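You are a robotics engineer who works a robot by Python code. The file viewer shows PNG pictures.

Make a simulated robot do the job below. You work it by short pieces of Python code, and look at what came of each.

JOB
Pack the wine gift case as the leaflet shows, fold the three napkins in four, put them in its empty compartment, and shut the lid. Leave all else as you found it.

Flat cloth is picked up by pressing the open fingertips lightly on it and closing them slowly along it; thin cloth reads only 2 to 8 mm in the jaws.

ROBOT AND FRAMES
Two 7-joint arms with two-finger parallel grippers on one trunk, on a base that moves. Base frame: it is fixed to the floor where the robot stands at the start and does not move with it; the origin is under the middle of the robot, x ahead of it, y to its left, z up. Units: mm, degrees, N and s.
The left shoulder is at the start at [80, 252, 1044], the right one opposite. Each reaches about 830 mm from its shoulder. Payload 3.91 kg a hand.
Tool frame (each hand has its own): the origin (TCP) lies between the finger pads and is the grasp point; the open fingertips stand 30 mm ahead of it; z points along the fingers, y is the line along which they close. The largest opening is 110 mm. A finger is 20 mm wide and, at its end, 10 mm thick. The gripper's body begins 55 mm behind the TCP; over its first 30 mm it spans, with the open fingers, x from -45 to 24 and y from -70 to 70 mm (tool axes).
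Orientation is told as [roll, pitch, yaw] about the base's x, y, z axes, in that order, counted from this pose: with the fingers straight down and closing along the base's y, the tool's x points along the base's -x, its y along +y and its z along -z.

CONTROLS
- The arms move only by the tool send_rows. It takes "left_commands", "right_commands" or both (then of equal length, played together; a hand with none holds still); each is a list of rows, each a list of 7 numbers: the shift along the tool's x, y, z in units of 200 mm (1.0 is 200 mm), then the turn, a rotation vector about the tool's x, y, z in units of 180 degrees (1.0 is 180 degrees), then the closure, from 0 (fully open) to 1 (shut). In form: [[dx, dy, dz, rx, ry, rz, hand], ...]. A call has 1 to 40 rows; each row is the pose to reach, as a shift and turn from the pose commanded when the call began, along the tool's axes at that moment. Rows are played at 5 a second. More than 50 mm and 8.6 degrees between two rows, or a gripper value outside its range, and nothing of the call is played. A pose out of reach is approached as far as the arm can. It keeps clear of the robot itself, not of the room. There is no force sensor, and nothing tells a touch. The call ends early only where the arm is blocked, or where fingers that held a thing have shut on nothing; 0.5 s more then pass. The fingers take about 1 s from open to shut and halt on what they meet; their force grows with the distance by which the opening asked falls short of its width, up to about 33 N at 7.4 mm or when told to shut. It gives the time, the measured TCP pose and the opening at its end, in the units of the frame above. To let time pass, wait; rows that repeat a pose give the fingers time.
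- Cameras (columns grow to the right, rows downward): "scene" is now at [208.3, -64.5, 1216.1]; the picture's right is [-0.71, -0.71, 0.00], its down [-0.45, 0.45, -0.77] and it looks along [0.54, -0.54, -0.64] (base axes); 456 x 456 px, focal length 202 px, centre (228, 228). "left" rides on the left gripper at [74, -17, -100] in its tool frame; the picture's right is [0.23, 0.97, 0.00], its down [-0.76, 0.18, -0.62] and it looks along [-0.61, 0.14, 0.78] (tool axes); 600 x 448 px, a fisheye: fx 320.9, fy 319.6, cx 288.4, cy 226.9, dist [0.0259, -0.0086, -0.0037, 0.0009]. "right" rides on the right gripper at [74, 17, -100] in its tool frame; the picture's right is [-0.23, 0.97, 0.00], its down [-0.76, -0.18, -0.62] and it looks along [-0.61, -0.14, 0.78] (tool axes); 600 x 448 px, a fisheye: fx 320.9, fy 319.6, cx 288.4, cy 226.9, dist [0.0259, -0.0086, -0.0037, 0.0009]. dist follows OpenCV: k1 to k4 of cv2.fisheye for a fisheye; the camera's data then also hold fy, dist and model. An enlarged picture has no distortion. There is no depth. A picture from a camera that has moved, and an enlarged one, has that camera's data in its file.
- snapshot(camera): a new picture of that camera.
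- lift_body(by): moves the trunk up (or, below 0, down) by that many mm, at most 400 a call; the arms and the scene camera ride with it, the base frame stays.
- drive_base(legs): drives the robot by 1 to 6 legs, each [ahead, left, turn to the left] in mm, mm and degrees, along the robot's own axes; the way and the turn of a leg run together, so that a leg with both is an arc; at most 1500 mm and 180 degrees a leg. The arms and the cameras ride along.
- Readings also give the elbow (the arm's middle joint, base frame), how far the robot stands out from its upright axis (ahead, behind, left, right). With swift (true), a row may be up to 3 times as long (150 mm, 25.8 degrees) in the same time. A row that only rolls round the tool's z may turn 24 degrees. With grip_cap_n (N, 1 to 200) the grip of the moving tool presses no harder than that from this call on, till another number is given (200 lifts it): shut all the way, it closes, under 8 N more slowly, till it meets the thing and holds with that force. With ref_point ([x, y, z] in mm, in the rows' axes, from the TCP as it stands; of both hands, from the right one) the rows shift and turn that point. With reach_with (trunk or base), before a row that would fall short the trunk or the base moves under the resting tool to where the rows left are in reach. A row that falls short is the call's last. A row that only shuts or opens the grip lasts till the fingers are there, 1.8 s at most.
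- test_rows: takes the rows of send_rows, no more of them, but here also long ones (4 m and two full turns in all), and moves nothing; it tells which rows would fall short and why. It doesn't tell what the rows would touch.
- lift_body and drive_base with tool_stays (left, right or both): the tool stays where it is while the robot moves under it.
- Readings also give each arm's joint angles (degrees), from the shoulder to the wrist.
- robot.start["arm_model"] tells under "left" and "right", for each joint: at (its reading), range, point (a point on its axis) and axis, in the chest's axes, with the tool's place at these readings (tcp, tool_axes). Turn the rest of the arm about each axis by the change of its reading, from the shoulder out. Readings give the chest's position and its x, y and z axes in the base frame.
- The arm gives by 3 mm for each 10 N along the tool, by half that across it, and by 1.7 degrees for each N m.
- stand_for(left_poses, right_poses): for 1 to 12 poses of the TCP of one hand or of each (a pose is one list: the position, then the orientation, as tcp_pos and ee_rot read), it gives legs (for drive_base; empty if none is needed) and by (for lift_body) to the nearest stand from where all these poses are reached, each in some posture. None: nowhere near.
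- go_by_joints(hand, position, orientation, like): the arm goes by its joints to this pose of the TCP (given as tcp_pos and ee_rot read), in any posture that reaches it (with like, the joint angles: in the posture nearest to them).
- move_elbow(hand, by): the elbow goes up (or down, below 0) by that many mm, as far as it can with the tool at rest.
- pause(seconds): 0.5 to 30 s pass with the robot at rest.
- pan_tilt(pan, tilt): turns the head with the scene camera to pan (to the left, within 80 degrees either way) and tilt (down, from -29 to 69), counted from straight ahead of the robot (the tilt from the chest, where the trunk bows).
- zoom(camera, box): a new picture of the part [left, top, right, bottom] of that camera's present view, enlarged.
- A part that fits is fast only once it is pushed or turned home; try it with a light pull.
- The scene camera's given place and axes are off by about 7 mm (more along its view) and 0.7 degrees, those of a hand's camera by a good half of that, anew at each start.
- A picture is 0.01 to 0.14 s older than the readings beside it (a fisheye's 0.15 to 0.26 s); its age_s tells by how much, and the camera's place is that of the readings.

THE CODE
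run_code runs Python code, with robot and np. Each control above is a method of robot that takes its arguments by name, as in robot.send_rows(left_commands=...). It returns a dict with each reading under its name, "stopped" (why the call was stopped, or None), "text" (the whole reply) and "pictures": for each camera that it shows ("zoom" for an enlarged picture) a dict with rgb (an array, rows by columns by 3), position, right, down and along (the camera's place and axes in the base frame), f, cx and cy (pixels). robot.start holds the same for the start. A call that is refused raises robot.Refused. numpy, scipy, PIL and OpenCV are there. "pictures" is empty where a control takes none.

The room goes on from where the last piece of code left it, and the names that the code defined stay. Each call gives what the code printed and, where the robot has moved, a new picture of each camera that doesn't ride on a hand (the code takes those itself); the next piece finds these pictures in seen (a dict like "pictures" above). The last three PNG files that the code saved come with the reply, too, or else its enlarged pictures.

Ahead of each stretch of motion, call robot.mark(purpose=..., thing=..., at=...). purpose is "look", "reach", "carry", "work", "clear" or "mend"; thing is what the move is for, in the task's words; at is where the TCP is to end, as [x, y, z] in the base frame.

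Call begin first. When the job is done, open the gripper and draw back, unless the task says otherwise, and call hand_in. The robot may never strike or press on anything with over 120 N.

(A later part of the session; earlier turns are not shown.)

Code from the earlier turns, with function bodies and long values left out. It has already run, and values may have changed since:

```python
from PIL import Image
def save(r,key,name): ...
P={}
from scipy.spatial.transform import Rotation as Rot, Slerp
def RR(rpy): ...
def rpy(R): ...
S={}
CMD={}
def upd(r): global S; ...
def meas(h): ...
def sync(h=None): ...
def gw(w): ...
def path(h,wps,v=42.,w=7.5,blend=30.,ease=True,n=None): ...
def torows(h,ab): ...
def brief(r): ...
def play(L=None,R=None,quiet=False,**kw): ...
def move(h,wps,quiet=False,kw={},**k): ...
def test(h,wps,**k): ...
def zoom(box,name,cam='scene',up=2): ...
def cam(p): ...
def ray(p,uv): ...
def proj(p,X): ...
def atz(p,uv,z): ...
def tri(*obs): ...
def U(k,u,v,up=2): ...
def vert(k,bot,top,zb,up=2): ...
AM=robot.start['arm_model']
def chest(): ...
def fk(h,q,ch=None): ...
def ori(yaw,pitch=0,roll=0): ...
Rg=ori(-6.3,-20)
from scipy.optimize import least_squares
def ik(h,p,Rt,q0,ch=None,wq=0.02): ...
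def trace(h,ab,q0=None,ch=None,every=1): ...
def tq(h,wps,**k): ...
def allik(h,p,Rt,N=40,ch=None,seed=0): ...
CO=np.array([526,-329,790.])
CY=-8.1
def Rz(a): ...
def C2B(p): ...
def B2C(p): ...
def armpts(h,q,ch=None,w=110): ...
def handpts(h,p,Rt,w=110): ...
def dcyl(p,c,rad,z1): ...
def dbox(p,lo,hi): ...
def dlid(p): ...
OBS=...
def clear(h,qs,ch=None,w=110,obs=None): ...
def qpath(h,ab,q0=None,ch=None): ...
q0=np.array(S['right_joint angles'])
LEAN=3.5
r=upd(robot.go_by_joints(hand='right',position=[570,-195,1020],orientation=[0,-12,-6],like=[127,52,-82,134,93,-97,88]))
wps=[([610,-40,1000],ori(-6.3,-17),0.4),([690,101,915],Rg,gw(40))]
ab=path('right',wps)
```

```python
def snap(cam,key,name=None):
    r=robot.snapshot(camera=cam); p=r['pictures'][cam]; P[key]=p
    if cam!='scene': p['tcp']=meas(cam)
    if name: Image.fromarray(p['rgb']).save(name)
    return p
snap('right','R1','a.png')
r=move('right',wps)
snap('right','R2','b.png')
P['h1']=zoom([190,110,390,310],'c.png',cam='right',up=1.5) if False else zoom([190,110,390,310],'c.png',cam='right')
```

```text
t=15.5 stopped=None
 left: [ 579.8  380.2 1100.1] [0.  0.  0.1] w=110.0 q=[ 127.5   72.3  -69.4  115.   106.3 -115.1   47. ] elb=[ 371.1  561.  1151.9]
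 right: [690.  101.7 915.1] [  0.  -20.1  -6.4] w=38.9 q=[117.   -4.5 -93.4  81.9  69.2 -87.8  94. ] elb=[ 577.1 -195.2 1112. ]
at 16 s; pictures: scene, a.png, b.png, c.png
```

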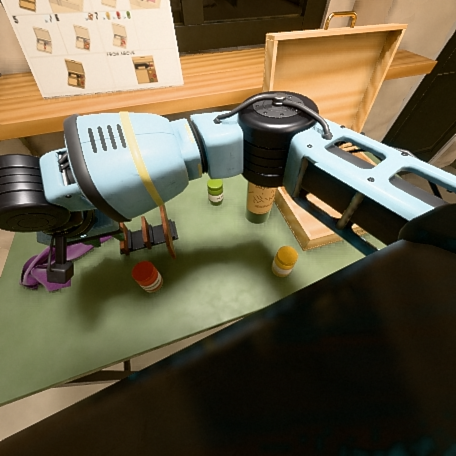

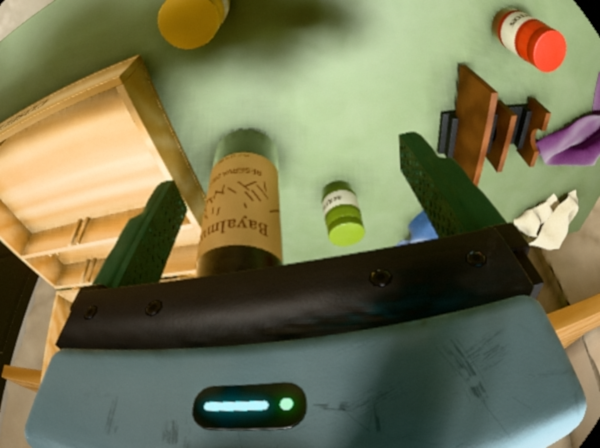

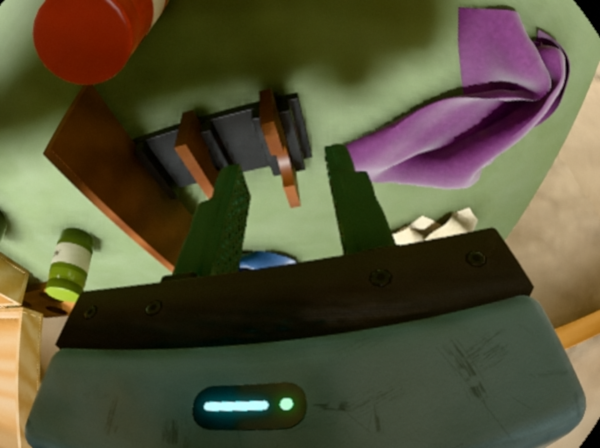

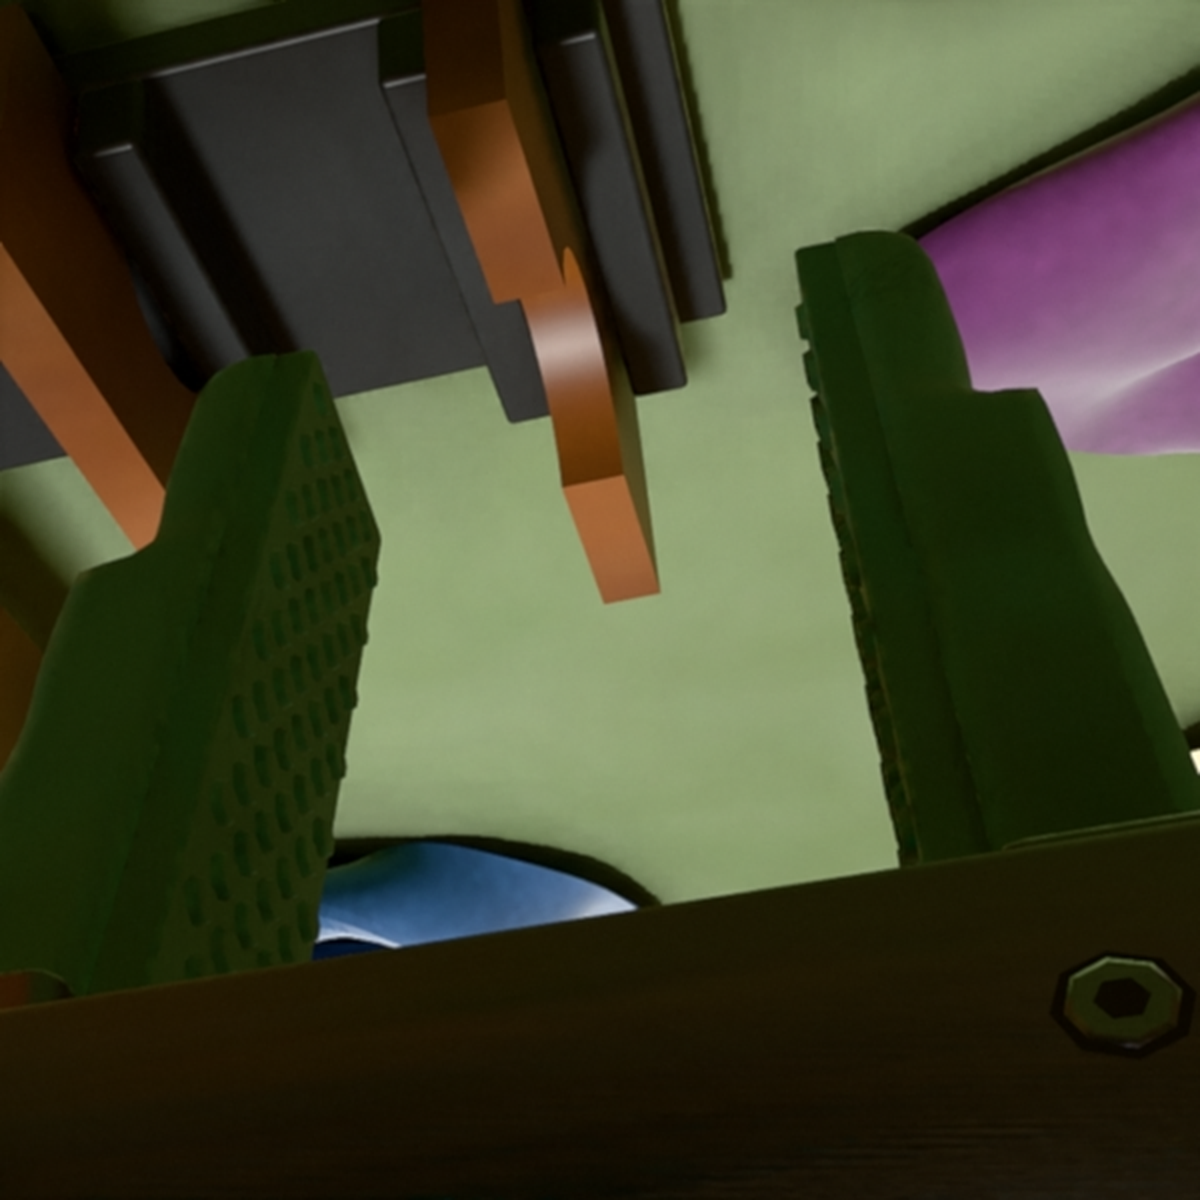

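```python
p,Rt=meas('right')
def T2B(h,v): 
    p,Rt=meas(h); return p+Rt@np.array(v,float)
for v in [(10,-19.5,30),(10,19.5,30),(-10,-19.5,30)]: print(v,proj(P['h1'],T2B('right',v))*2)
def intool(pic,uv,h='right',x=None,y=None,z=None,tcp=None):
    p,Rt=tcp or meas(h); o,d=ray(pic,uv); o=Rt.T@(o-p); d=Rt.T@d
    i,val=(0,x) if x is not None else (1,y) if y is not None else (2,z)
    return o+d*(val-o[i])/d[i]
for uv in [(315,352),(797,250),(380,540)]: print(intool(*U('h1',*uv),z=30))
for z in (835.5,840):
    print(z,[atz(*U('h1',*uv),z) for uv in [(434,118),(505,100),(496,303),(564,487),(623,475),(605,603),(660,592)]])
print('cr near',tri(U('h1',470,109),U('d2',160,711)),tri(U('h1',470,109),U('r1',175,513)))
print('cr far',tri(U('h1',632,598),U('d2',149,404)),tri(U('h1',632,598),U('r1',255,296)))
print('div near top',tri((P['R2'],(47,152)),(P['R1'],(497,96))))
print('red',tri((P['R2'],(84,35)),(P['R1'],(548,50)),(P['L0'],(364,288))))
P['h2']=zoom([0,230,120,350],'a.png',cam='right',up=1)
P['h3']=zoom([150,60,330,240],'b.png',cam='right',up=1)
```

```text
(10, -19.5, 30) [324.4 390.6]
(10, 19.5, 30) [798.1 289. ]
(-10, -19.5, 30) [396.6 587.2]
[ 13.5 -19.1  30. ]
[13.2 19.9 30. ]
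[ -4.9 -19.4  30. ]
835.5 [array([704.3,  87. , 835.5]), array([705. ,  94.5, 835.5]), array([731.2,  83.3, 835.5]), array([766. ,  79.2, 835.5]), array([766.9,  87.1, 835.5]), array([793.5,  75.8, 835.5]), array([794.3,  83.9, 835.5])]
840 [array([700.8,  88.3, 840. ]), array([701.5,  95.6, 840. ]), array([726.9,  84.7, 840. ]), array([760.6,  80.8, 840. ]), array([761.5,  88.5, 840. ]), array([787.3,  77.5, 840. ]), array([788. ,  85.3, 840. ])]
cr near (array([690.5,  95.8, 854.3]), array([0.4, 0.4])) (array([695.4,  94.4, 844.8]), array([1.7, 1.7]))
cr far (array([774.5,  85.7, 851.8]), array([2., 2.])) (array([772.1,  85. , 850.1]), array([0.9, 0.9]))
div near top (array([641.3, -12.7, 869.3]), array([1.8, 1.8]))
red (array([604.5,  52.1, 865.3]), array([0.8, 2.6, 2.7]))
at 16 s; pictures: a.png, b.png
```

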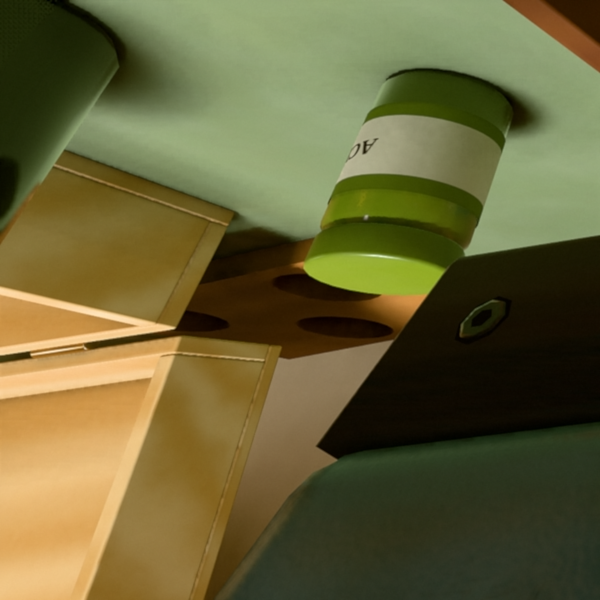

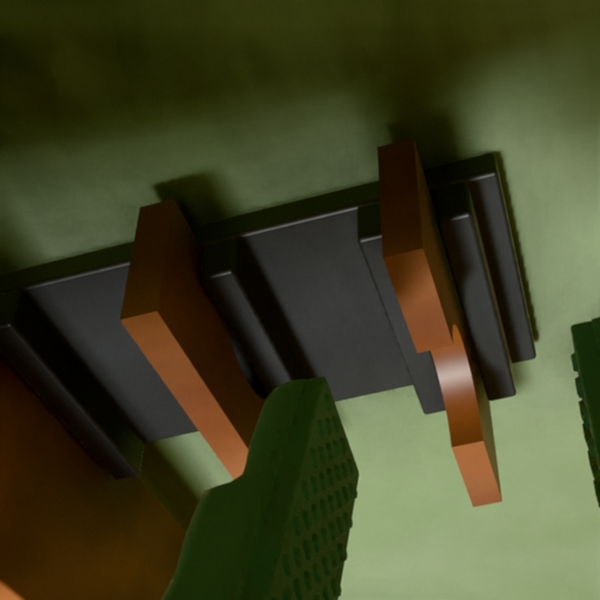

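```python
Rg=ori(-6.9,-20)
robot.mark(purpose='reach',thing='neck cradle',at=[754,85,847])
r=move('right',[([743,87,876],Rg,gw(36))],v=30)
snap('right','R3')
P['h4']=zoom([190,50,390,250],'a.png',cam='right')
```

```text
t=16.7 stopped=None
 left: [ 579.7  380.5 1100.1] [0.  0.  0.2] w=110.0 q=[ 127.5   72.3  -69.5  115.   106.2 -115.1   47. ] elb=[ 371.1  561.  1151.9]
 right: [743.6  87.3 876.5] [ -0.3 -20.4  -6.8] w=35.8 q=[113.8  -5.1 -96.2  70.5  67.3 -81.3  85.7] elb=[ 575.2 -192.1 1093.2]
at 17 s; pictures: scene, a.png
```

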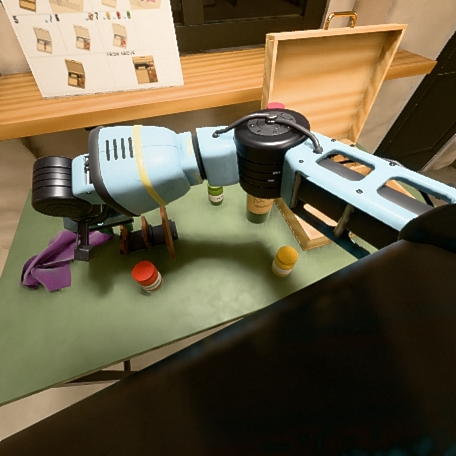

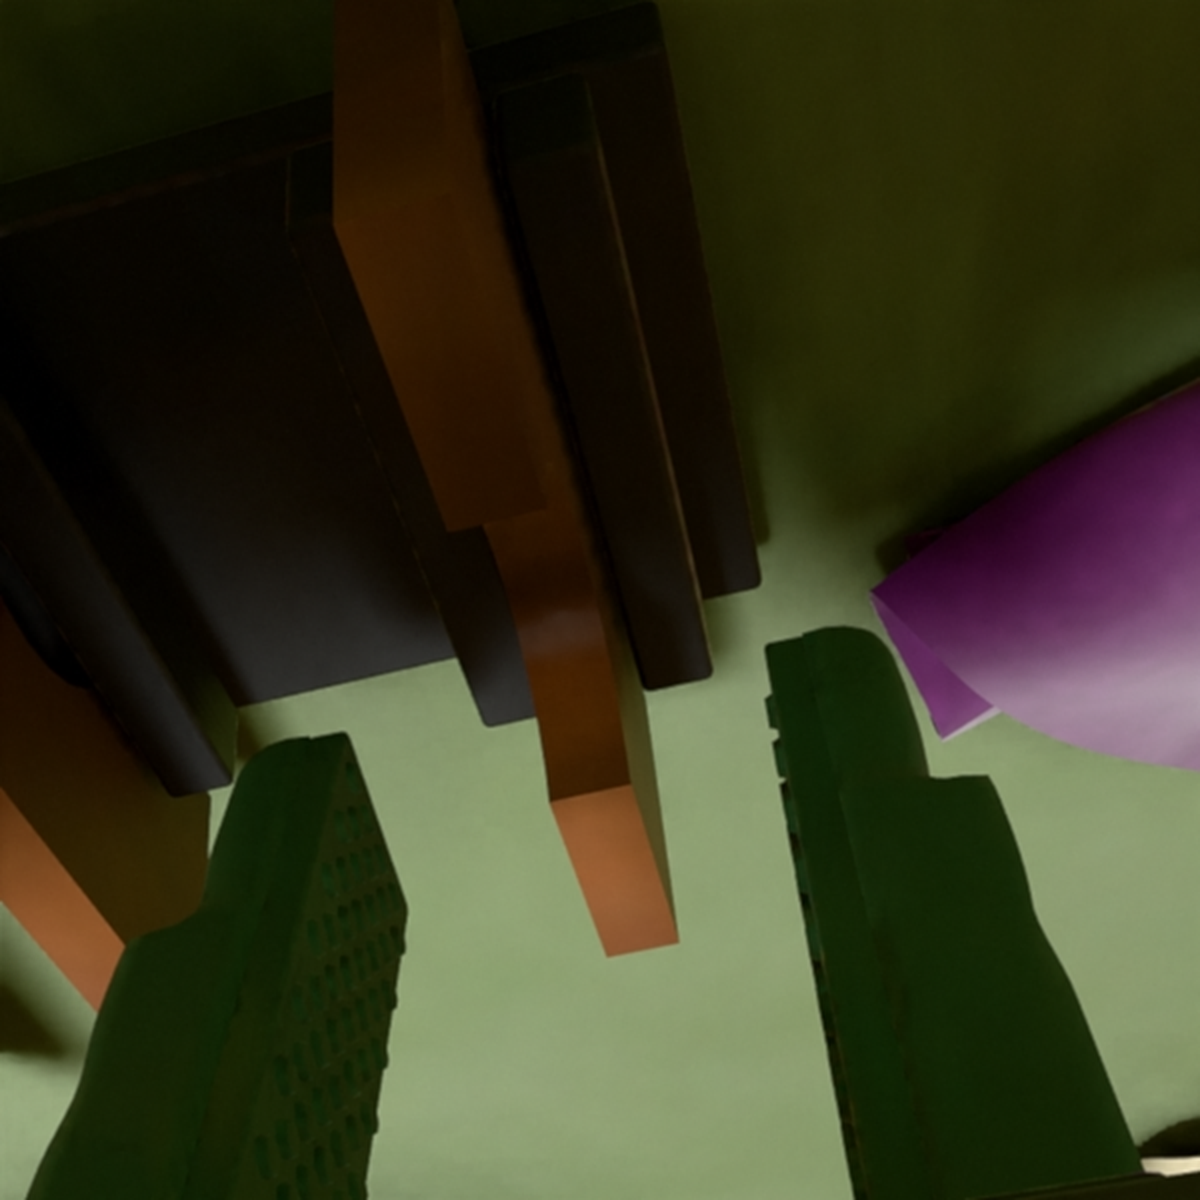

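```python
pairs={'nearL':((434,118),(335,226)),'notchNL':((496,303),(448,530)),'notchFL':((564,487),(552,802)),'notchFR':((623,475),(631,784)),'farL':((605,603),(608,957)),'farR':((660,592),(679,942)),'ribFL':((511,423),(486,727)),'ribFR':((687,386),(713,676)),'baseFR':((726,313),(761,586))}
for k,(a,b) in pairs.items(): print(k,*tri(U('h1',*a),U('h4',*b)))
for uv in [(346,732),(767,645),(408,912)]: print(intool(*U('h4',*uv),z=30))
im=Image.fromarray(P['R1']['rgb']); 
a=im.crop((140,160,220,240)).resize((640,640),Image.BICUBIC); b=im.crop((380,115,460,195)).resize((640,640),Image.BICUBIC)
o=Image.new('RGB',(1280,640)); o.paste(a,(0,0)); o.paste(b,(640,0)); o.save('a.png')
```

```text
nearL [698.1  89.4 843.4] [0. 0.]
notchNL [719.3  87.5 847.9] [0.3 0.3]
notchFL [738.4  87.6 858.5] [0.3 0.3]
notchFR [731.8  95.9 864.7] [0.1 0.1]
farL [732.5  92.5 879.1] [0.6 0.6]
farR [663.1 113.6 929.7] [0.4 0.4]
ribFL [755.8  76.2 831.3] [0.3 0.3]
ribFR [755.1  99.3 834.3] [0.2 0.2]
baseFR [763.  104.3 816.6] [0.3 0.3]
[ 13.8 -17.7  30. ]
[13.4 18.6 30. ]
[ -5.  -17.9  30. ]
at 17 s; pictures: a.png
```

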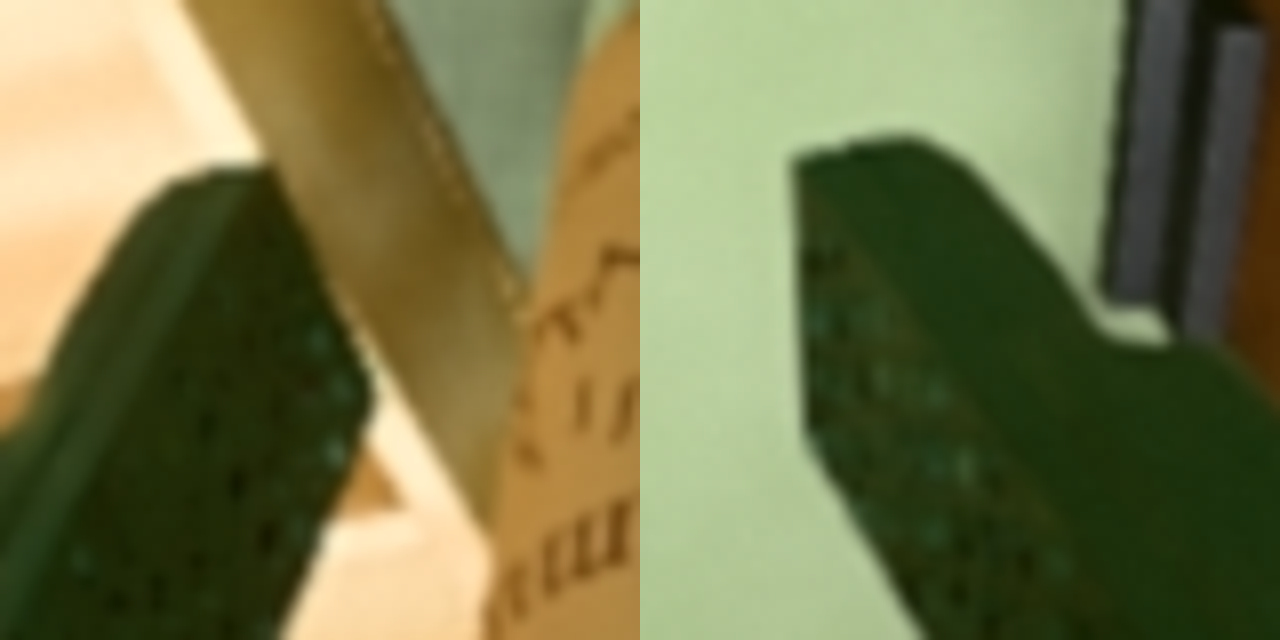

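```python
CAL={'right':np.zeros(6),'left':np.zeros(6),'scene':np.zeros(6)}
def corr(p,c):
    """c: shift (mm) and turn (deg) in camera axes"""
    o,M=cam(p); q=dict(p); q['position']=o+M@c[:3]; M2=M@Rot.from_rotvec(np.radians(c[3:])).as_matrix()
    q['right'],q['down'],q['along']=M2.T; return q
fo=[('R1',P['R1']['tcp'],110,(174.1,180.4),1,-1),('R1',P['R1']['tcp'],110,(186.6,210),-1,-1),('R1',P['R1']['tcp'],110,(399.1,135),1,1),('R1',P['R1']['tcp'],110,(400.75,169.6),-1,1),
('h1',P['R2']['tcp'],38.9,(157.5,176),1,-1),('h1',P['R2']['tcp'],38.9,(398.5,125),1,1),('h1',P['R2']['tcp'],38.9,(190,270),-1,-1),
('h4',P['R3']['tcp'],35.8,(173,366),1,-1),('h4',P['R3']['tcp'],35.8,(383.5,322.5),1,1),('h4',P['R3']['tcp'],35.8,(204,456),-1,-1)]
def fres(x):
    out=[]
    for k,(p,Rt),w,uv,sx,sy in fo:
        pic=corr(P[k],x[:6]); X=p+Rt@np.array([sx*x[6],sy*(w/2+x[7]),30]); out+=list((proj(pic,X)-uv)/pic['f']*150/0.2)
    return np.r_[out,x[:2]/3,x[2]/5,x[3:6]/0.4,(x[6]-10)/1,x[7]/0.7]
s=least_squares(fres,np.r_[np.zeros(6),10,0]); print(s.x.round(2).tolist(),s.fun.round(1))
CAL['right']=s.x[:6]
def UC(k,u,v,h='right',up=2): return (corr(P[k],CAL[h]),(u/up,v/up))
for z in (832,836,840,844):
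    A={k:atz(*UC('h4',*b),z) for k,(a,b) in pairs.items()}; B={k:atz(*UC('h1',*a),z) for k,(a,b) in pairs.items()}
    print(z,A['nearL'],B['nearL'],A['farL'],B['farL'],'len',np.linalg.norm(A['nearL']-A['farL']).round(1),np.linalg.norm(B['nearL']-B['farL']).round(1),'th',np.linalg.norm(A['farR']-A['farL']).round(2),np.linalg.norm(A['notchFR']-A['notchFL']).round(2))
```

```text
[-0.3, 4.46, -3.26, 0.07, 0.45, -0.37, 9.52, 0.91] [-1.7 -0.1  2.2  0.2  0.4 -0.8  0.2  0.4 -0.5 -0.3  0.1  0.1  0.  -0.7  0.3  1.  -0.7  0.8 -0.1 -0.8 -0.1  1.5 -0.7  0.2  1.1 -0.9 -0.5  1.3]
832 [707.   84.6 832. ] [711.   84.9 832. ] [803.1  74.1 832. ] [805.5  74.  832. ] len 96.6 95.2 th 8.86 8.68
836 [704.8  85.7 836. ] [707.8  86.  836. ] [797.6  75.6 836. ] [800.   75.4 836. ] len 93.4 92.8 th 8.56 8.39
840 [702.6  86.8 840. ] [704.7  87.2 840. ] [792.1  77.  840. ] [794.4  76.8 840. ] len 90.1 90.3 th 8.26 8.1
844 [700.4  87.9 844. ] [701.6  88.3 844. ] [786.7  78.5 844. ] [788.9  78.3 844. ] len 86.8 87.9 th 7.96 7.8
at 17 s; pictures: none, as the robot has not moved
```

```python
Rg=ori(-6.4,-20)
r=move('right',[([755.4,86,852.5],Rg,gw(24))],v=20)
snap('right','R4')
P['h5']=zoom([190,20,390,220],'a.png',cam='right')
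im=np.array(Image.open('a.png')).astype(float); Image.fromarray((255*(im/255)**0.55).astype('uint8')).save('a.png')
```

```text
t=17.9 stopped=None
 left: [ 579.7  379.8 1100.3] [0.  0.  0.1] w=110.0 q=[ 127.5   72.3  -69.5  115.   106.2 -115.1   47. ] elb=[ 371.1  561.  1151.9]
 right: [755.5  85.8 853.8] [ -0.5 -20.4  -6.3] w=23.7 q=[111.4  -6.1 -97.1  66.1  65.9 -78.8  82.9] elb=[ 573.  -186.9 1079.2]
at 18 s; pictures: scene, a.png
```

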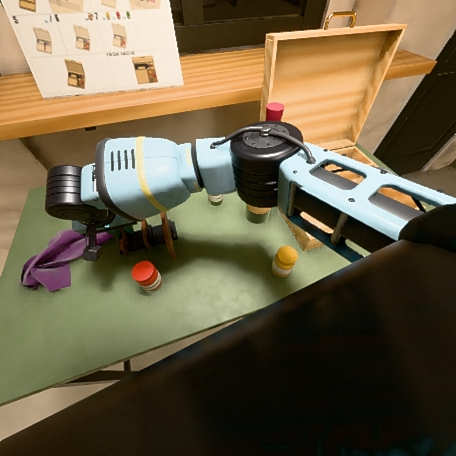

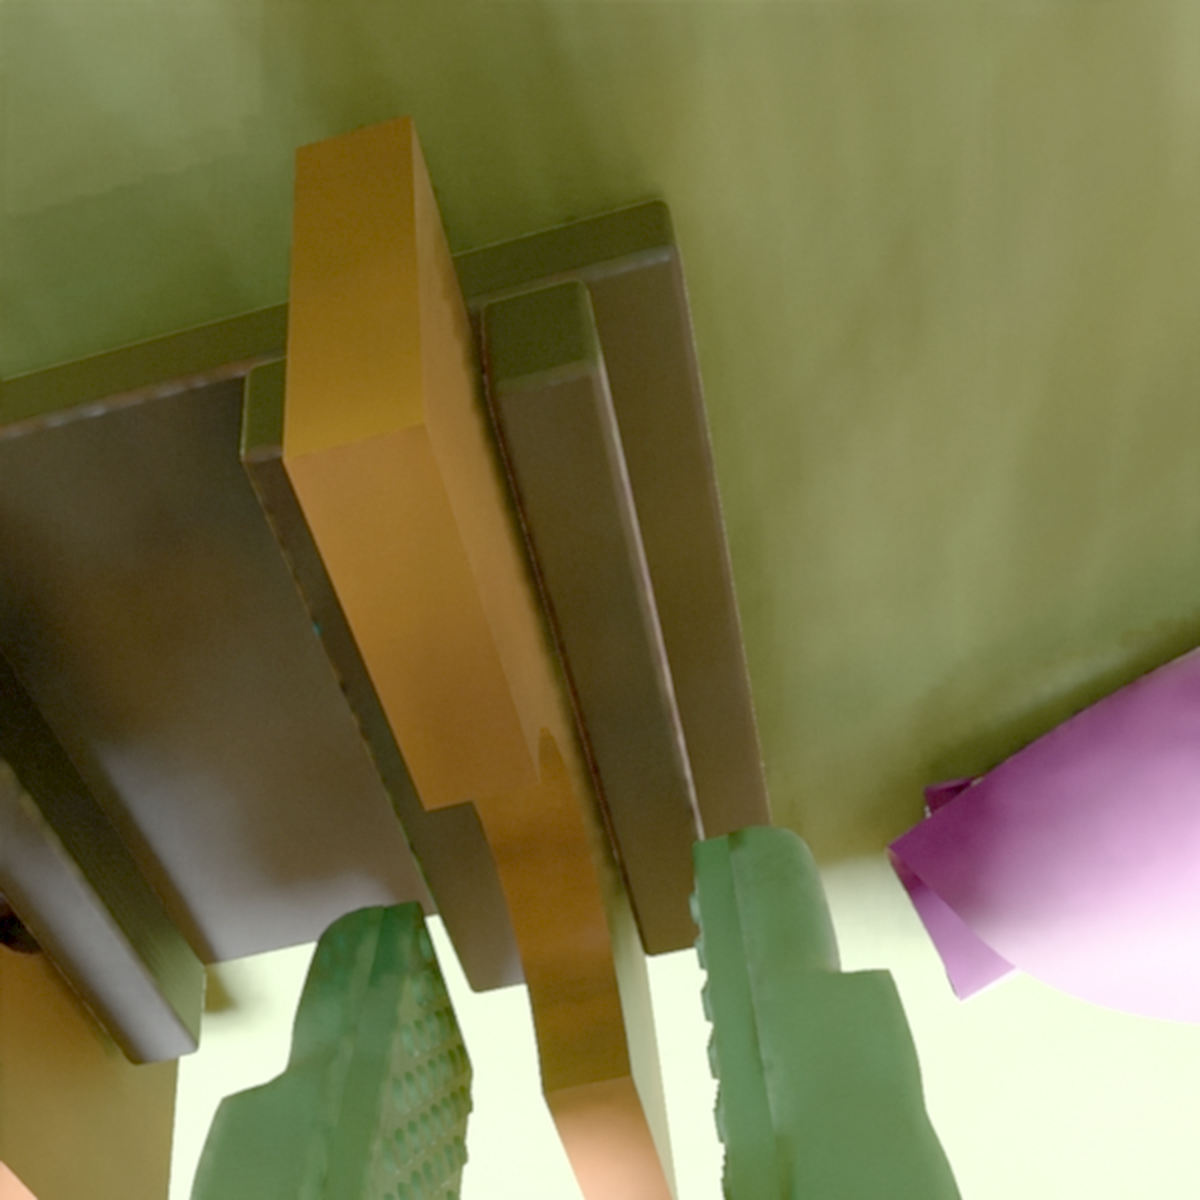

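```python
for k,b in {'nearL':(285,459),'notchNL':(426,811),'notchFL':(545,1094),'notchFR':(632,1075),'ribFL':(473,993)}.items():
    a0,a1=pairs[k]; print(k,*tri(UC('h1',*a0),UC('h4',*a1),UC('h5',*b)),atz(*UC('h5',*b),843.5))
print(tri(UC('h3',378,147,up=1),UC('h5',297,148)),tri(UC('h3',498,152,up=1),UC('h5',665,200)))
def vertC(k,bot,top,zt,h='right',up=2):
    T=atz(*UC(k,*top,h=h,up=up),zt); o,d=ray(*UC(k,*bot,h=h,up=up)); t=np.dot((T-o)[:2],d[:2])/np.dot(d[:2],d[:2]); return o+t*d,T
print(vertC('h5',(297,148),(285,459),843.5),vertC('h5',(411,117),(424,424),843.5))
print(T2B('right',[9.5,0,30]),T2B('right',[-9.5,0,30]))
```

```text
nearL [696.4  90.2 850.4] [0.1 0.5 0.5] [699.9  88.4 843.5]
notchNL [720.2  87.6 851.5] [0.5 0.2 0.6] [726.6  85.3 843.5]
notchFL [761.   81.6 843.8] [0.8 0.5 0.4] [760.9  81.8 843.5]
notchFR [761.6  89.4 843.8] [0.9 0.5 0.5] [761.4  89.7 843.5]
ribFL [767.7  72.9 824.7] [0.9 0.3 0.7] [745.8  81.1 843.5]
(array([697.4,  89.4, 814.8]), array([0.2, 0.2])) (array([711.8, 111. , 808.3]), array([0.6, 0.6]))
(array([699.7,  88.2, 808.8]), array([699.9,  88.4, 843.5])) (array([700.6,  96. , 808.9]), array([700.7,  96.3, 843.5]))
[757.   85.4 822.4] [774.7  83.4 829. ]
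at 18 s; pictures: none, as the robot has not moved
```

```python
robot.mark(purpose='reach',thing='neck cradle',at=[755,86,854])
def grip(h,g,n=1,p=None,**kw):
    c=CMD[h]; ab=[(c['p'] if p is None else np.array(p,float),c['R'],g)]*n
    return play(**{'L' if h=='left' else 'R':ab},**kw)
r=grip('right',1.0,n=2,p=[755.4,85.8,854])
G_cr=meas('right')
snap('right','R5'); P['h6']=zoom([190,20,390,220],'a.png',cam='right',up=1)
robot.mark(purpose='carry',thing='neck cradle',at=[735,-630,915])
r=move('right',[([755.4,85.8,895],Rg,1)],v=25)
snap('right','R6'); P['h7']=zoom([190,20,390,220],'b.png',cam='right',up=1)
```

```text
t=18.5 stopped=None
 left: [ 580.1  380.3 1099.9] [0.  0.  0.2] w=110.0 q=[ 127.5   72.3  -69.5  115.   106.3 -115.1   47. ] elb=[ 371.1  561.  1151.9]
 right: [755.1  86.5 854.3] [ -0.1 -20.2  -6.4] w=7.4 q=[111.4  -5.8 -96.8  66.5  66.  -78.7  82.9] elb=[ 573.  -188.1 1078.8]
t=19.7 stopped=None
 left: [ 580.2  380.1 1100.2] [0.  0.  0.2] w=110.0 q=[ 127.5   72.3  -69.5  115.   106.2 -115.1   47. ] elb=[ 371.1  560.8 1153.1]
 right: [755.5  85.8 895.6] [ -0.2 -20.2  -6.4] w=7.3 q=[115.4  -5.2 -95.1  68.2  69.2 -81.6  82.6] elb=[ 576.1 -191.  1103. ]
at 20 s; pictures: scene, a.png, b.png
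```

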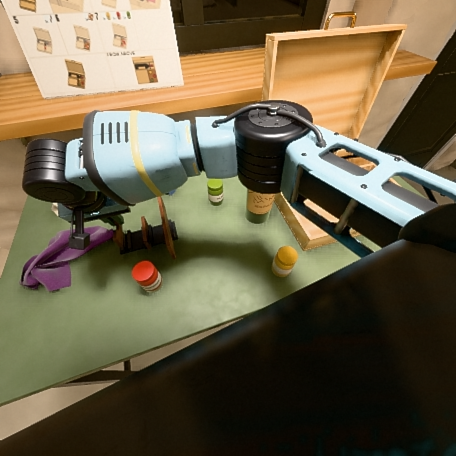

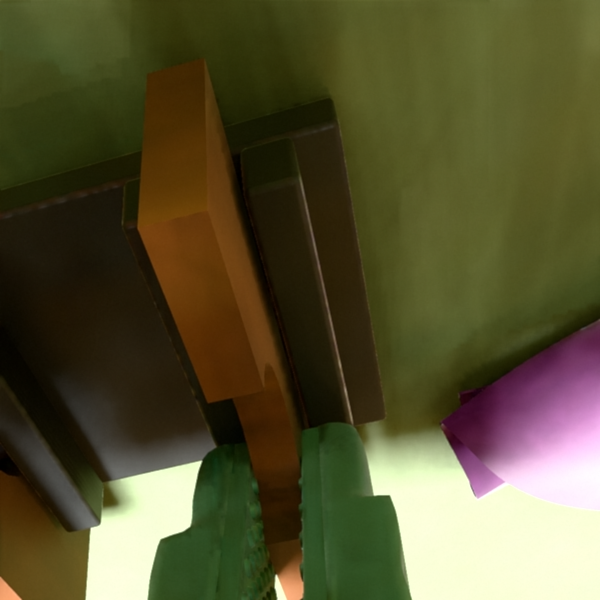

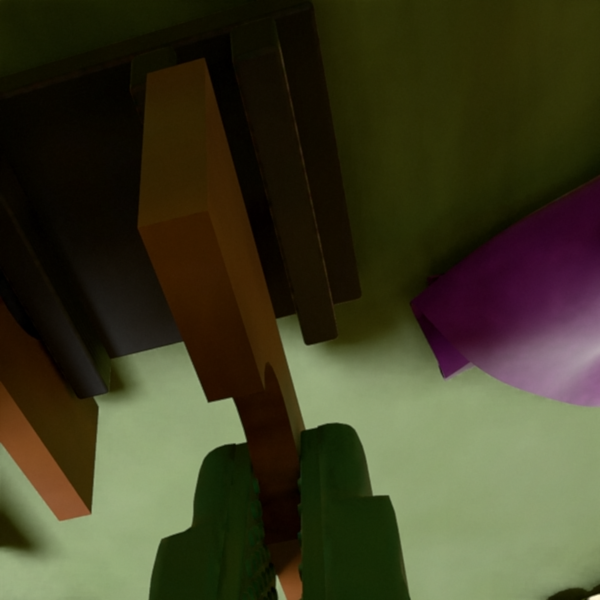

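```python
print('rack far corner',tri(UC('h6',386,419,up=1),UC('h7',360,297,up=1)))
print('rack near corner',tri(UC('h6',331,99,up=1),UC('h3',498,152,up=1)))
print('rib far',tri(UC('h6',97,526,up=1),UC('h7',106,393,up=1)))
print('purple tip',tri(UC('h6',442,425,up=1),UC('h7',411,301,up=1)))
Rs=ori(-8.1,-20)
wps=[([690,70,950],ori(-6.4,-20),1),([600,-70,1000],ori(-6.5,-16),1),([560,-280,1000],ori(-7,-12),1),([590,-480,990],ori(-8,-16),1),([728,-622,940],Rs,1)]
ab=path('right',wps,blend=50); qs=qpath('right',ab); clear('right',qs,w=8); print(len(ab),qs[-1]); print(tq('right',wps,blend=50))
```

```text
rack far corner (array([780.2, 103.7, 803. ]), array([0.5, 0.5]))
rack near corner (array([711.3, 111.3, 809.2]), array([0.4, 0.4]))
rib far (array([773.4,  38.4, 816.3]), array([0.1, 0.1]))
purple tip (array([783.4, 115. , 806.2]), array([0.3, 0.3]))
{'bottle': (37, 'upper', 3), 'lid': (49, 'body', 22), 'case': (59, 'finger', 22), 'yellow': (103, 'finger', 11), 'red': (76, 'finger', 3), 'green': (204, 'body', 0), 'table': (87, 'finger', 0)}
23 [115.5  75.8 -87.1  72.8  87.4 -70.2   5.5]
every row is in reach
at 20 s; pictures: scene
```

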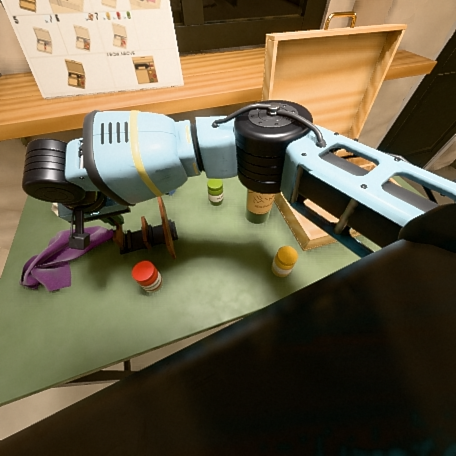

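```python
r=move('right',wps,blend=50)
snap('right','R7','b.png')
def zoomg(box,name,cam='right',up=2,g=0.7):
    p=zoom(box,name,cam=cam,up=up); im=np.array(Image.open(name)).astype(float); Image.fromarray((255*(im/255)**g).astype('uint8')).save(name); 
    if cam!='scene': p['tcp']=meas(cam)
    return p
P['h8']=zoomg([170,10,390,230],'a.png')
```

```text
t=24.8 stopped=None
 left: [ 580.2  380.1 1100. ] [0.  0.  0.2] w=110.0 q=[ 127.4   72.3  -69.5  115.   106.2 -115.1   46.9] elb=[ 370.9  561.1 1152.2]
 right: [ 728.8 -622.1  941.3] [ -0.3 -20.2  -8. ] w=7.3 q=[113.6  75.8 -84.4  72.9  86.4 -70.8   5.5] elb=[ 359.3 -567.  1116.1]
at 25 s; pictures: scene, b.png, a.png
```

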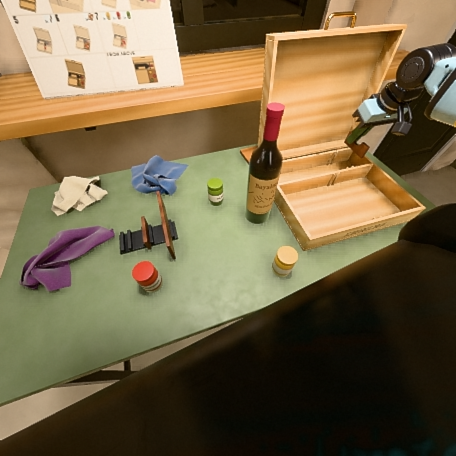

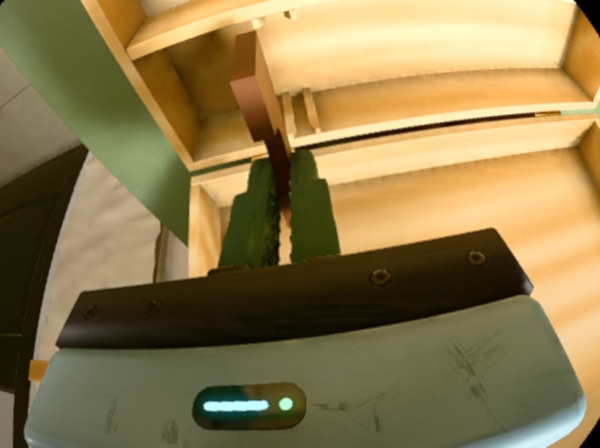

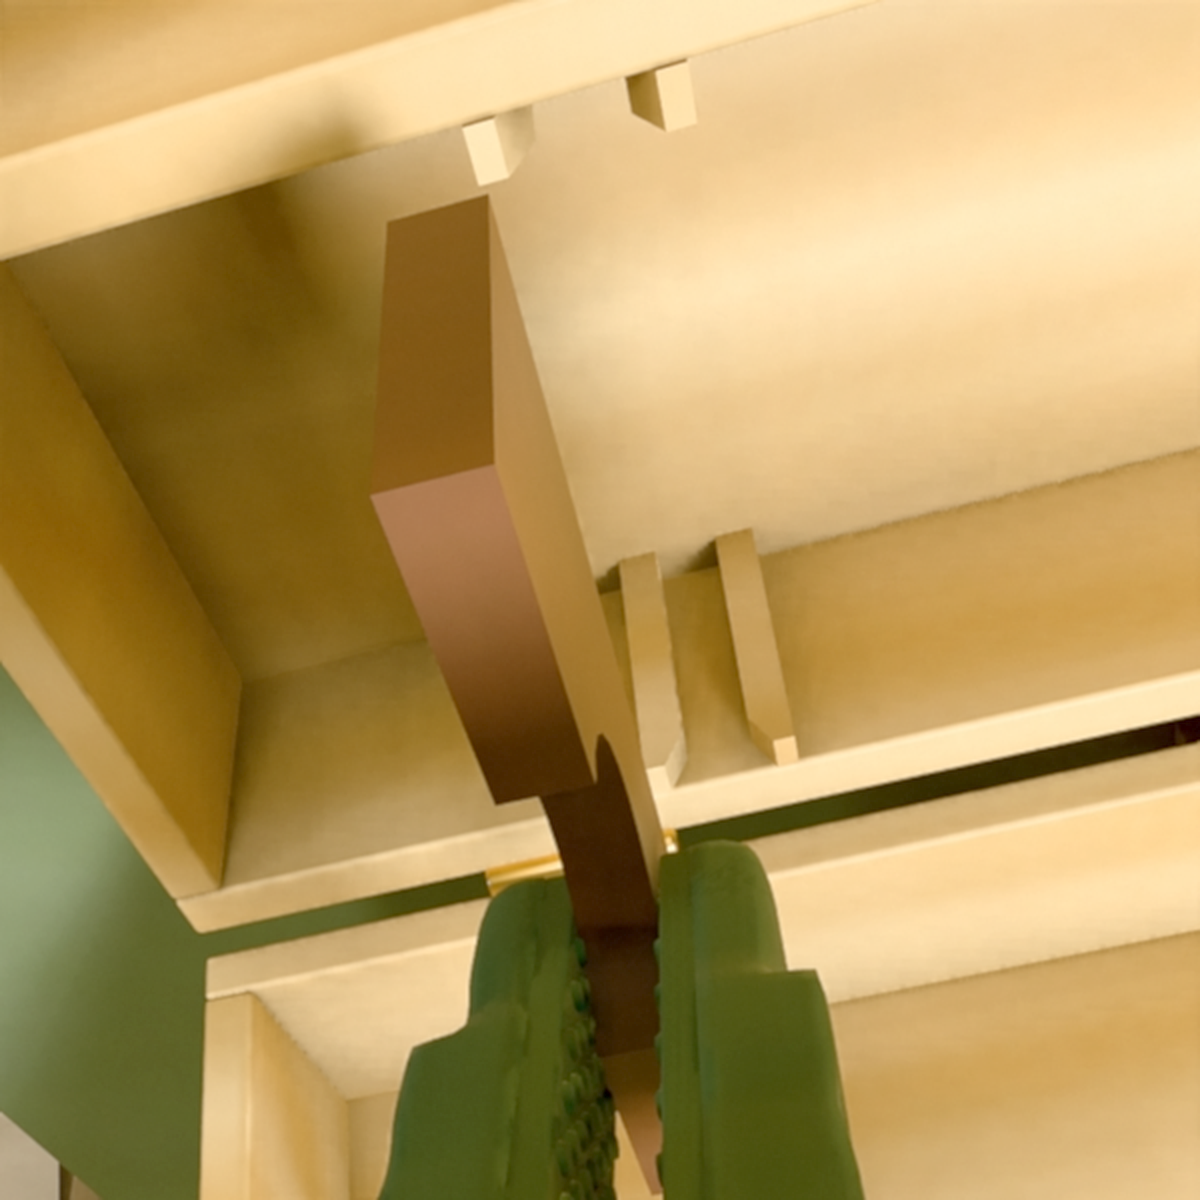

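```python
pp=dict(n1o=(463,126),n1i=(495,118),n2i=(656,68),n2o=(688,60),n1e=(509,178),n2e=(666,131),f1i=(673,786),f2i=(779,765),f2o=(798,761),f1e=(666,767),f2e=(774,739),inR_far=(221,888),inR_near=(5,260),wallnear=(880,0),wallfar=(1200,673))
for z in (852,856,860):
    A={k:atz(*UC('h8',*v),z) for k,v in pp.items()}
    n=(A['n1i']+A['n2i'])/2; f=(A['f1i']+A['f2i'])/2; d=f-n
    print(z,'near',n,'far',f,'mid',(n+f)/2,'len %.1f yaw %.2f'%(np.linalg.norm(d),np.degrees(np.arctan2(d[1],d[0]))),'gap',np.linalg.norm(A['n1i']-A['n2i']).round(1),np.linalg.norm(A['f1i']-A['f2i']).round(1),A['inR_far'],A['inR_near'],A['wallfar'],A['wallnear'])
print('rib height',vertC('h8',(752,529),(794,736),856))
for z in (924,927,930):
    a,b=atz(*UC('h8',371,496),z),atz(*UC('h8',495,463),z); c=atz(*UC('h8',652,1195),z); print(z,a,b,np.linalg.norm(a-b).round(2),c,np.linalg.norm(a-c), vertC('h8',(388,222),(371,496),z)[0])
```

```text
852 near [ 687.  -606.6  852. ] far [ 775.7 -618.7  852. ] mid [ 731.4 -612.7  852. ] len 89.5 yaw -7.73 gap 16.3 16.2 [ 765.3 -700.1  852. ] [ 678.9 -667.2  852. ] [ 785.1 -549.8  852. ] [ 690.7 -577.   852. ]
856 near [ 685.6 -606.2  856. ] far [ 772.1 -618.   856. ] mid [ 728.8 -612.1  856. ] len 87.3 yaw -7.73 gap 15.9 15.8 [ 761.9 -697.4  856. ] [ 677.6 -665.4  856. ] [ 781.2 -550.8  856. ] [ 689.2 -577.3  856. ]
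860 near [ 684.1 -605.8  860. ] far [ 768.5 -617.3  860. ] mid [ 726.3 -611.6  860. ] len 85.1 yaw -7.73 gap 15.5 15.4 [ 758.6 -694.7  860. ] [ 676.4 -663.5  860. ] [ 777.4 -551.8  860. ] [ 687.6 -577.6  860. ]
rib height (array([ 768.9, -607.3,  806.7]), array([ 769. , -606.7,  856. ]))
924 [ 677.2 -621.   924. ] [ 678.2 -612.3  924. ] 8.79 [ 771.7 -634.8  924. ] 95.55383382163556 [ 677.3 -620.8  886.1]
927 [ 675.5 -620.   927. ] [ 676.6 -611.6  927. ] 8.5 [ 767.  -633.3  927. ] 92.4025949731464 [ 675.7 -619.8  890.4]
930 [ 673.9 -619.   930. ] [ 674.9 -610.9  930. ] 8.21 [ 762.2 -631.9  930. ] 89.25135612465714 [ 674.  -618.8  894.6]
at 25 s; pictures: none, as the robot has not moved
```

```python
Rs=ori(-7.7,-19.9,0.2)
p=CMD['right']['p']+np.array([14.1,7.9,0])
r=move('right',[(p+[0,0,-20],Rs,1),(p+[0,0,-37],Rs,1)],v=22)
P['h9']=zoomg([190,0,390,200],'a.png')
```

```text
t=26.0 stopped=None
 left: [ 580.1  380.1 1100. ] [0.  0.  0.2] w=110.0 q=[ 127.4   72.3  -69.5  115.   106.2 -115.    46.9] elb=[ 370.9  561.1 1152.2]
 right: [ 743.2 -613.5  904.9] [ -0.2 -20.3  -7.4] w=7.3 q=[109.4  72.9 -84.9  70.4  86.6 -65.9   5.5] elb=[ 372.9 -561.2 1105. ]
at 26 s; pictures: scene, a.png
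```

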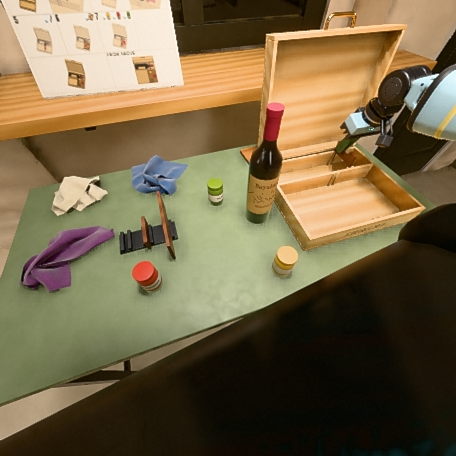

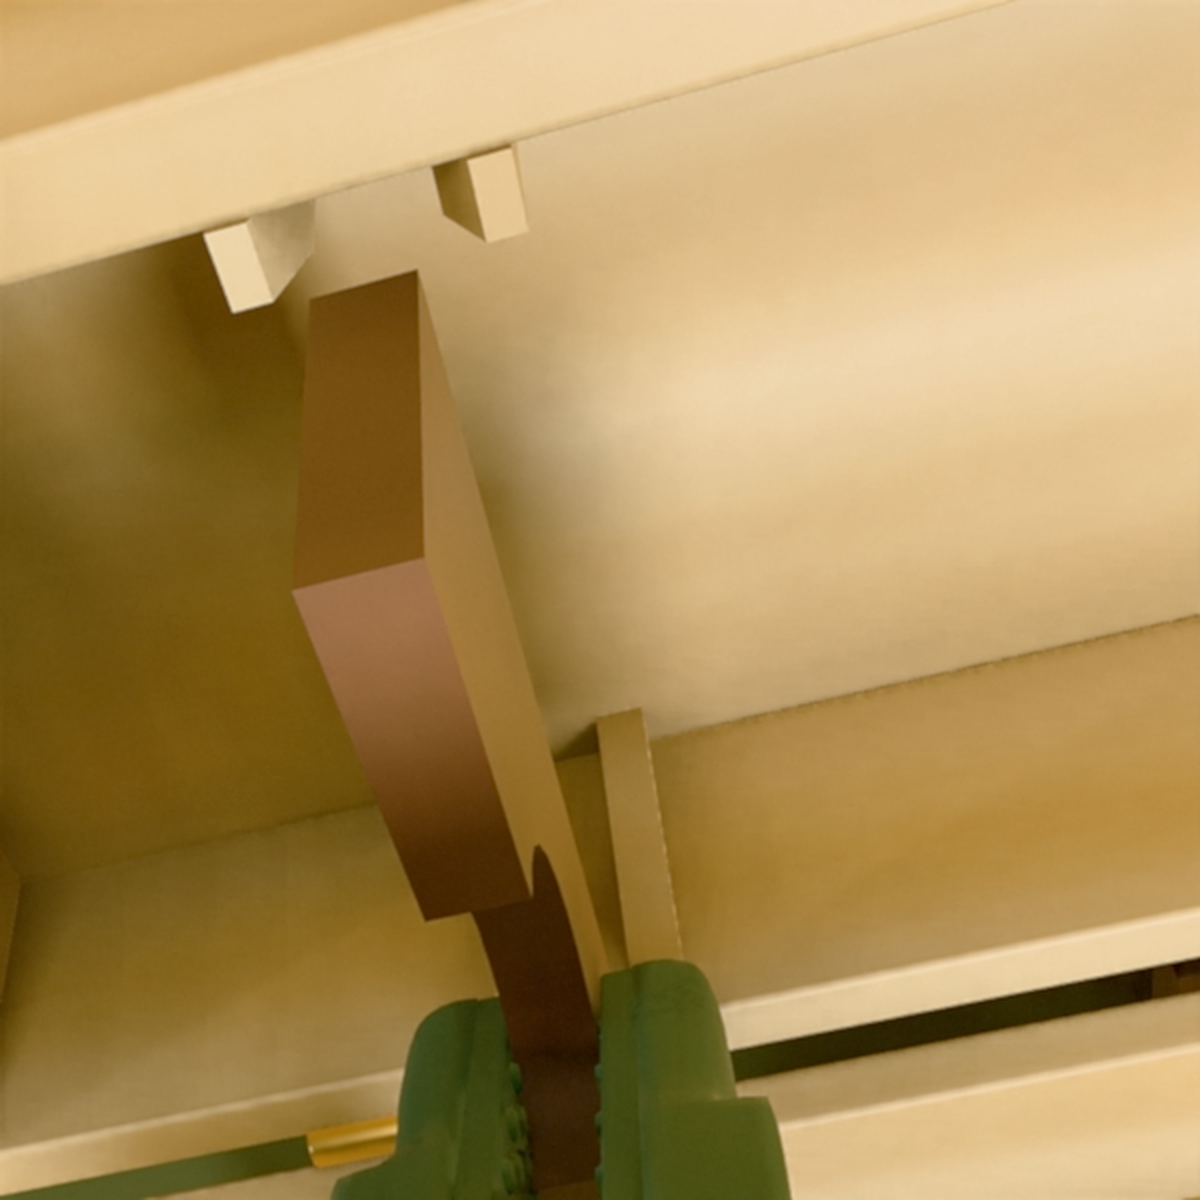

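```python
p9=dict(n1o=(203,234),n1i=(246,221),n2i=(468,157),n2o=(512,146),n1e=(274,302),n2e=(486,243))
for k,v in p9.items(): print(k,*tri(UC('h8',*pp[k]),UC('h9',*v)),atz(*UC('h9',*v),852.5))
print('floor',tri(UC('h8',752,529),UC('h9',641,708)))
for z in (848,850,852.5): print(z,'far wall',atz(*UC('h9',1200,911),z),atz(*UC('h9',0,1144),z),atz(*UC('h9',724,1011),z),'| h8',atz(*UC('h8',1200,673),z),atz(*UC('h8',221,888),z),atz(*UC('h8',779,765),z))
zt=895.1
print(vertC('h9',(311,299),(293,591),zt),vertC('h9',(418,269),(425,557),zt))
```

```text
n1o [ 685.9 -618.3  848.6] [0.8 0.8] [ 683.7 -617.1  852.5]
n1i [ 686.5 -615.1  848.1] [0.9 0.9] [ 684.1 -613.8  852.5]
n2i [ 691.2 -598.9  841. ] [0.8 0.8] [ 686.2 -597.4  852.5]
n2o [ 692.4 -595.7  839.3] [0.9 0.9] [ 686.7 -594.2  852.5]
n1e [ 693.3 -616.7  844.7] [0.8 0.8] [ 689.5 -614.5  852.5]
n2e [ 698.  -600.1  838.4] [0.7 0.7] [ 691.6 -598.2  852.5]
floor (array([ 793.3, -610.5,  770.3]), array([0.3, 0.3]))
848 far wall [ 788.5 -546.5  848. ] [ 766.9 -699.2  848. ] [ 781.8 -603.6  848. ] | h8 [ 788.9 -548.8  848. ] [ 768.7 -702.8  848. ] [ 780.6 -611.2  848. ]
850 far wall [ 786.2 -547.1  850. ] [ 765.  -697.4  850. ] [ 779.6 -603.3  850. ] | h8 [ 787.  -549.3  850. ] [ 767.  -701.5  850. ] [ 778.8 -610.9  850. ]
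852.5 far wall [ 783.4 -547.8  852.5] [ 762.6 -695.1  852.5] [ 776.9 -602.9  852.5] | h8 [ 784.6 -550.   852.5] [ 764.9 -699.8  852.5] [ 776.5 -610.6  852.5]
(array([ 687.2, -610. ,  860.5]), array([ 687.1, -610.2,  895.1])) (array([ 688.1, -602.2,  860.8]), array([ 688. , -602.3,  895.1]))
at 26 s; pictures: none, as the robot has not moved
```

```python
P['e1']=zoom([322,130,378,186],'a.png')
```

```text
at 26 s; pictures: a.png
```

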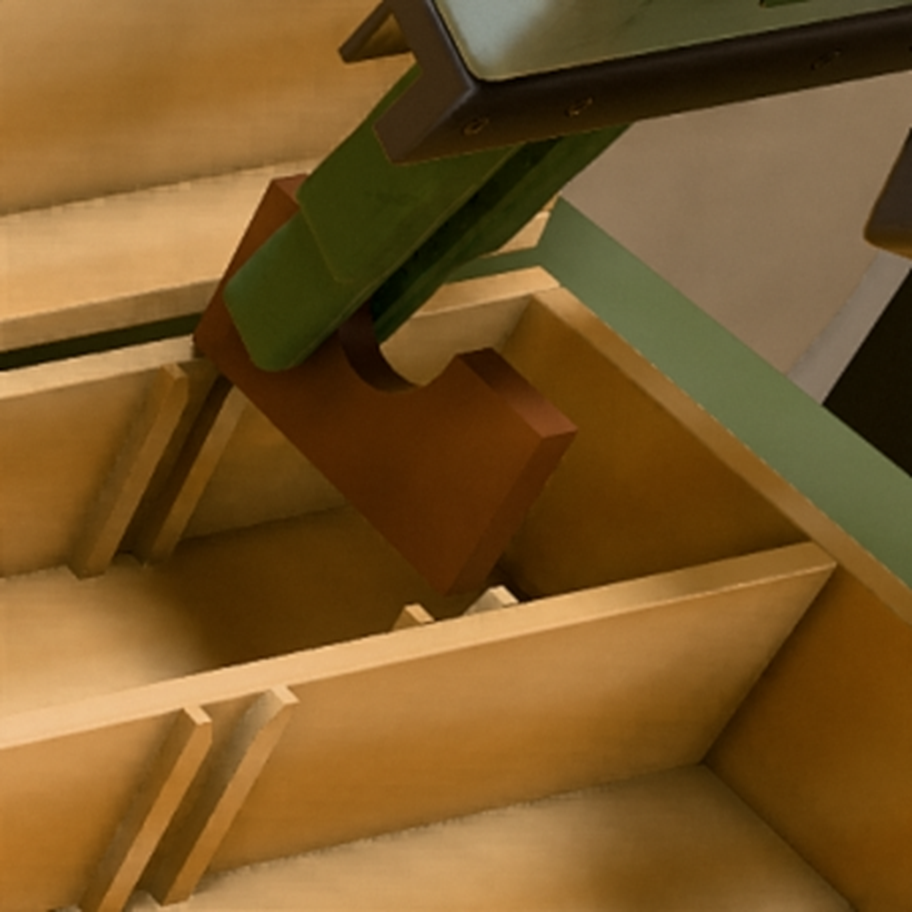

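```python
def anchor(pic,obs,c0=None):
    def f(x):
        q=corr(pic,x); return np.r_[np.concatenate([(proj(q,X)-np.array(uv))/q['f']*700/0.3 for X,uv in obs]),x[:3]/7,x[3:]/0.7]
    s=least_squares(f,np.zeros(6)); return corr(pic,s.x),s
q,s=anchor(P['e1'],[([688.1,-602.2,860.8],(447/2,597/2)),([688,-602.3,895.1],(541/2,436/2)),([687.1,-610.2,895.1],(578/2,430/2))]); print(s.x.round(2).tolist(),s.fun.round(1))
for k,a,b in [('n2e',(416,604),(486,243)),('n1e',(492,589),(274,302)),('n1eo',(502,586),(233,314)),('n1o',(518,602),(203,234))]:
    print(k,*tri((q,(a[0]/2,a[1]/2)),UC('h9',*b)))
print('far inner corner',*tri((q,(533/2,295/2)),UC('h8',221,888)))
print('board far bottom',atz(q,(193/2,341/2),860.4),'far top',atz(q,(274/2,179/2),895.1))
for z in (853,856): print(z,'far wall',atz(q,(0,397/2),z),atz(q,(533/2,295/2),z),'near wall',atz(q,(0,718/2),z),atz(q,(811/2,542/2),z))
```

```text
[6.21, 1.0, 17.27, 0.33, -0.06, -0.09] [ 0.6 -1.9 -0.   1.8 -0.5  0.1  0.9  0.1  2.5  0.5 -0.1 -0.1]
n2e [ 689.6 -597.4  858.7] [0.4 0.4]
n1e [ 686.7 -612.7  859.6] [0. 0.]
n1eo [ 686.8 -615.9  859. ] [0.2 0.2]
n1o [ 681.8 -615.2  859. ] [0.3 0.3]
far inner corner [ 759.1 -695.9  857.7] [1.1 1.1]
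board far bottom [ 772.2 -615.3  860.4] far top [ 773.  -617.4  895.1]
853 far wall [ 781.1 -576.4  853. ] [ 762.1 -702.5  853. ] near wall [ 701.9 -510.   853. ] [ 676.4 -689.9  853. ]
856 far wall [ 778.2 -572.5  856. ] [ 759.2 -697.7  856. ] near wall [ 699.5 -506.6  856. ] [ 674.1 -685.2  856. ]
at 26 s; pictures: none, as the robot has not moved
```

```python
ex=Rz(-7.8)[:,0]; ey=Rz(-7.8)[:,1]
p=CMD['right']['p']-3.7*ex+0.9*ey
r=play(R=[(p+[0,0,0.5],Rs,1),(p,Rs,1),(p+[0,0,-3],Rs,1),(p+[0,0,-7],Rs,1)])
P['h10']=zoomg([190,0,390,200],'a.png',up=1)
P['e2']=zoom([322,130,378,186],'b.png')
```

```text
t=27.1 stopped=None
 left: [ 580.1  380.1 1100. ] [0.  0.  0.2] w=110.0 q=[ 127.4   72.3  -69.5  115.   106.2 -115.    46.9] elb=[ 370.9  561.1 1152.2]
 right: [ 739.9 -612.7  898.1] [ -0.2 -20.3  -7.4] w=7.3 q=[108.4  73.5 -84.9  71.5  86.5 -64.9   6. ] elb=[ 370.  -561.9 1103.1]
at 27 s; pictures: scene, a.png, b.png
```

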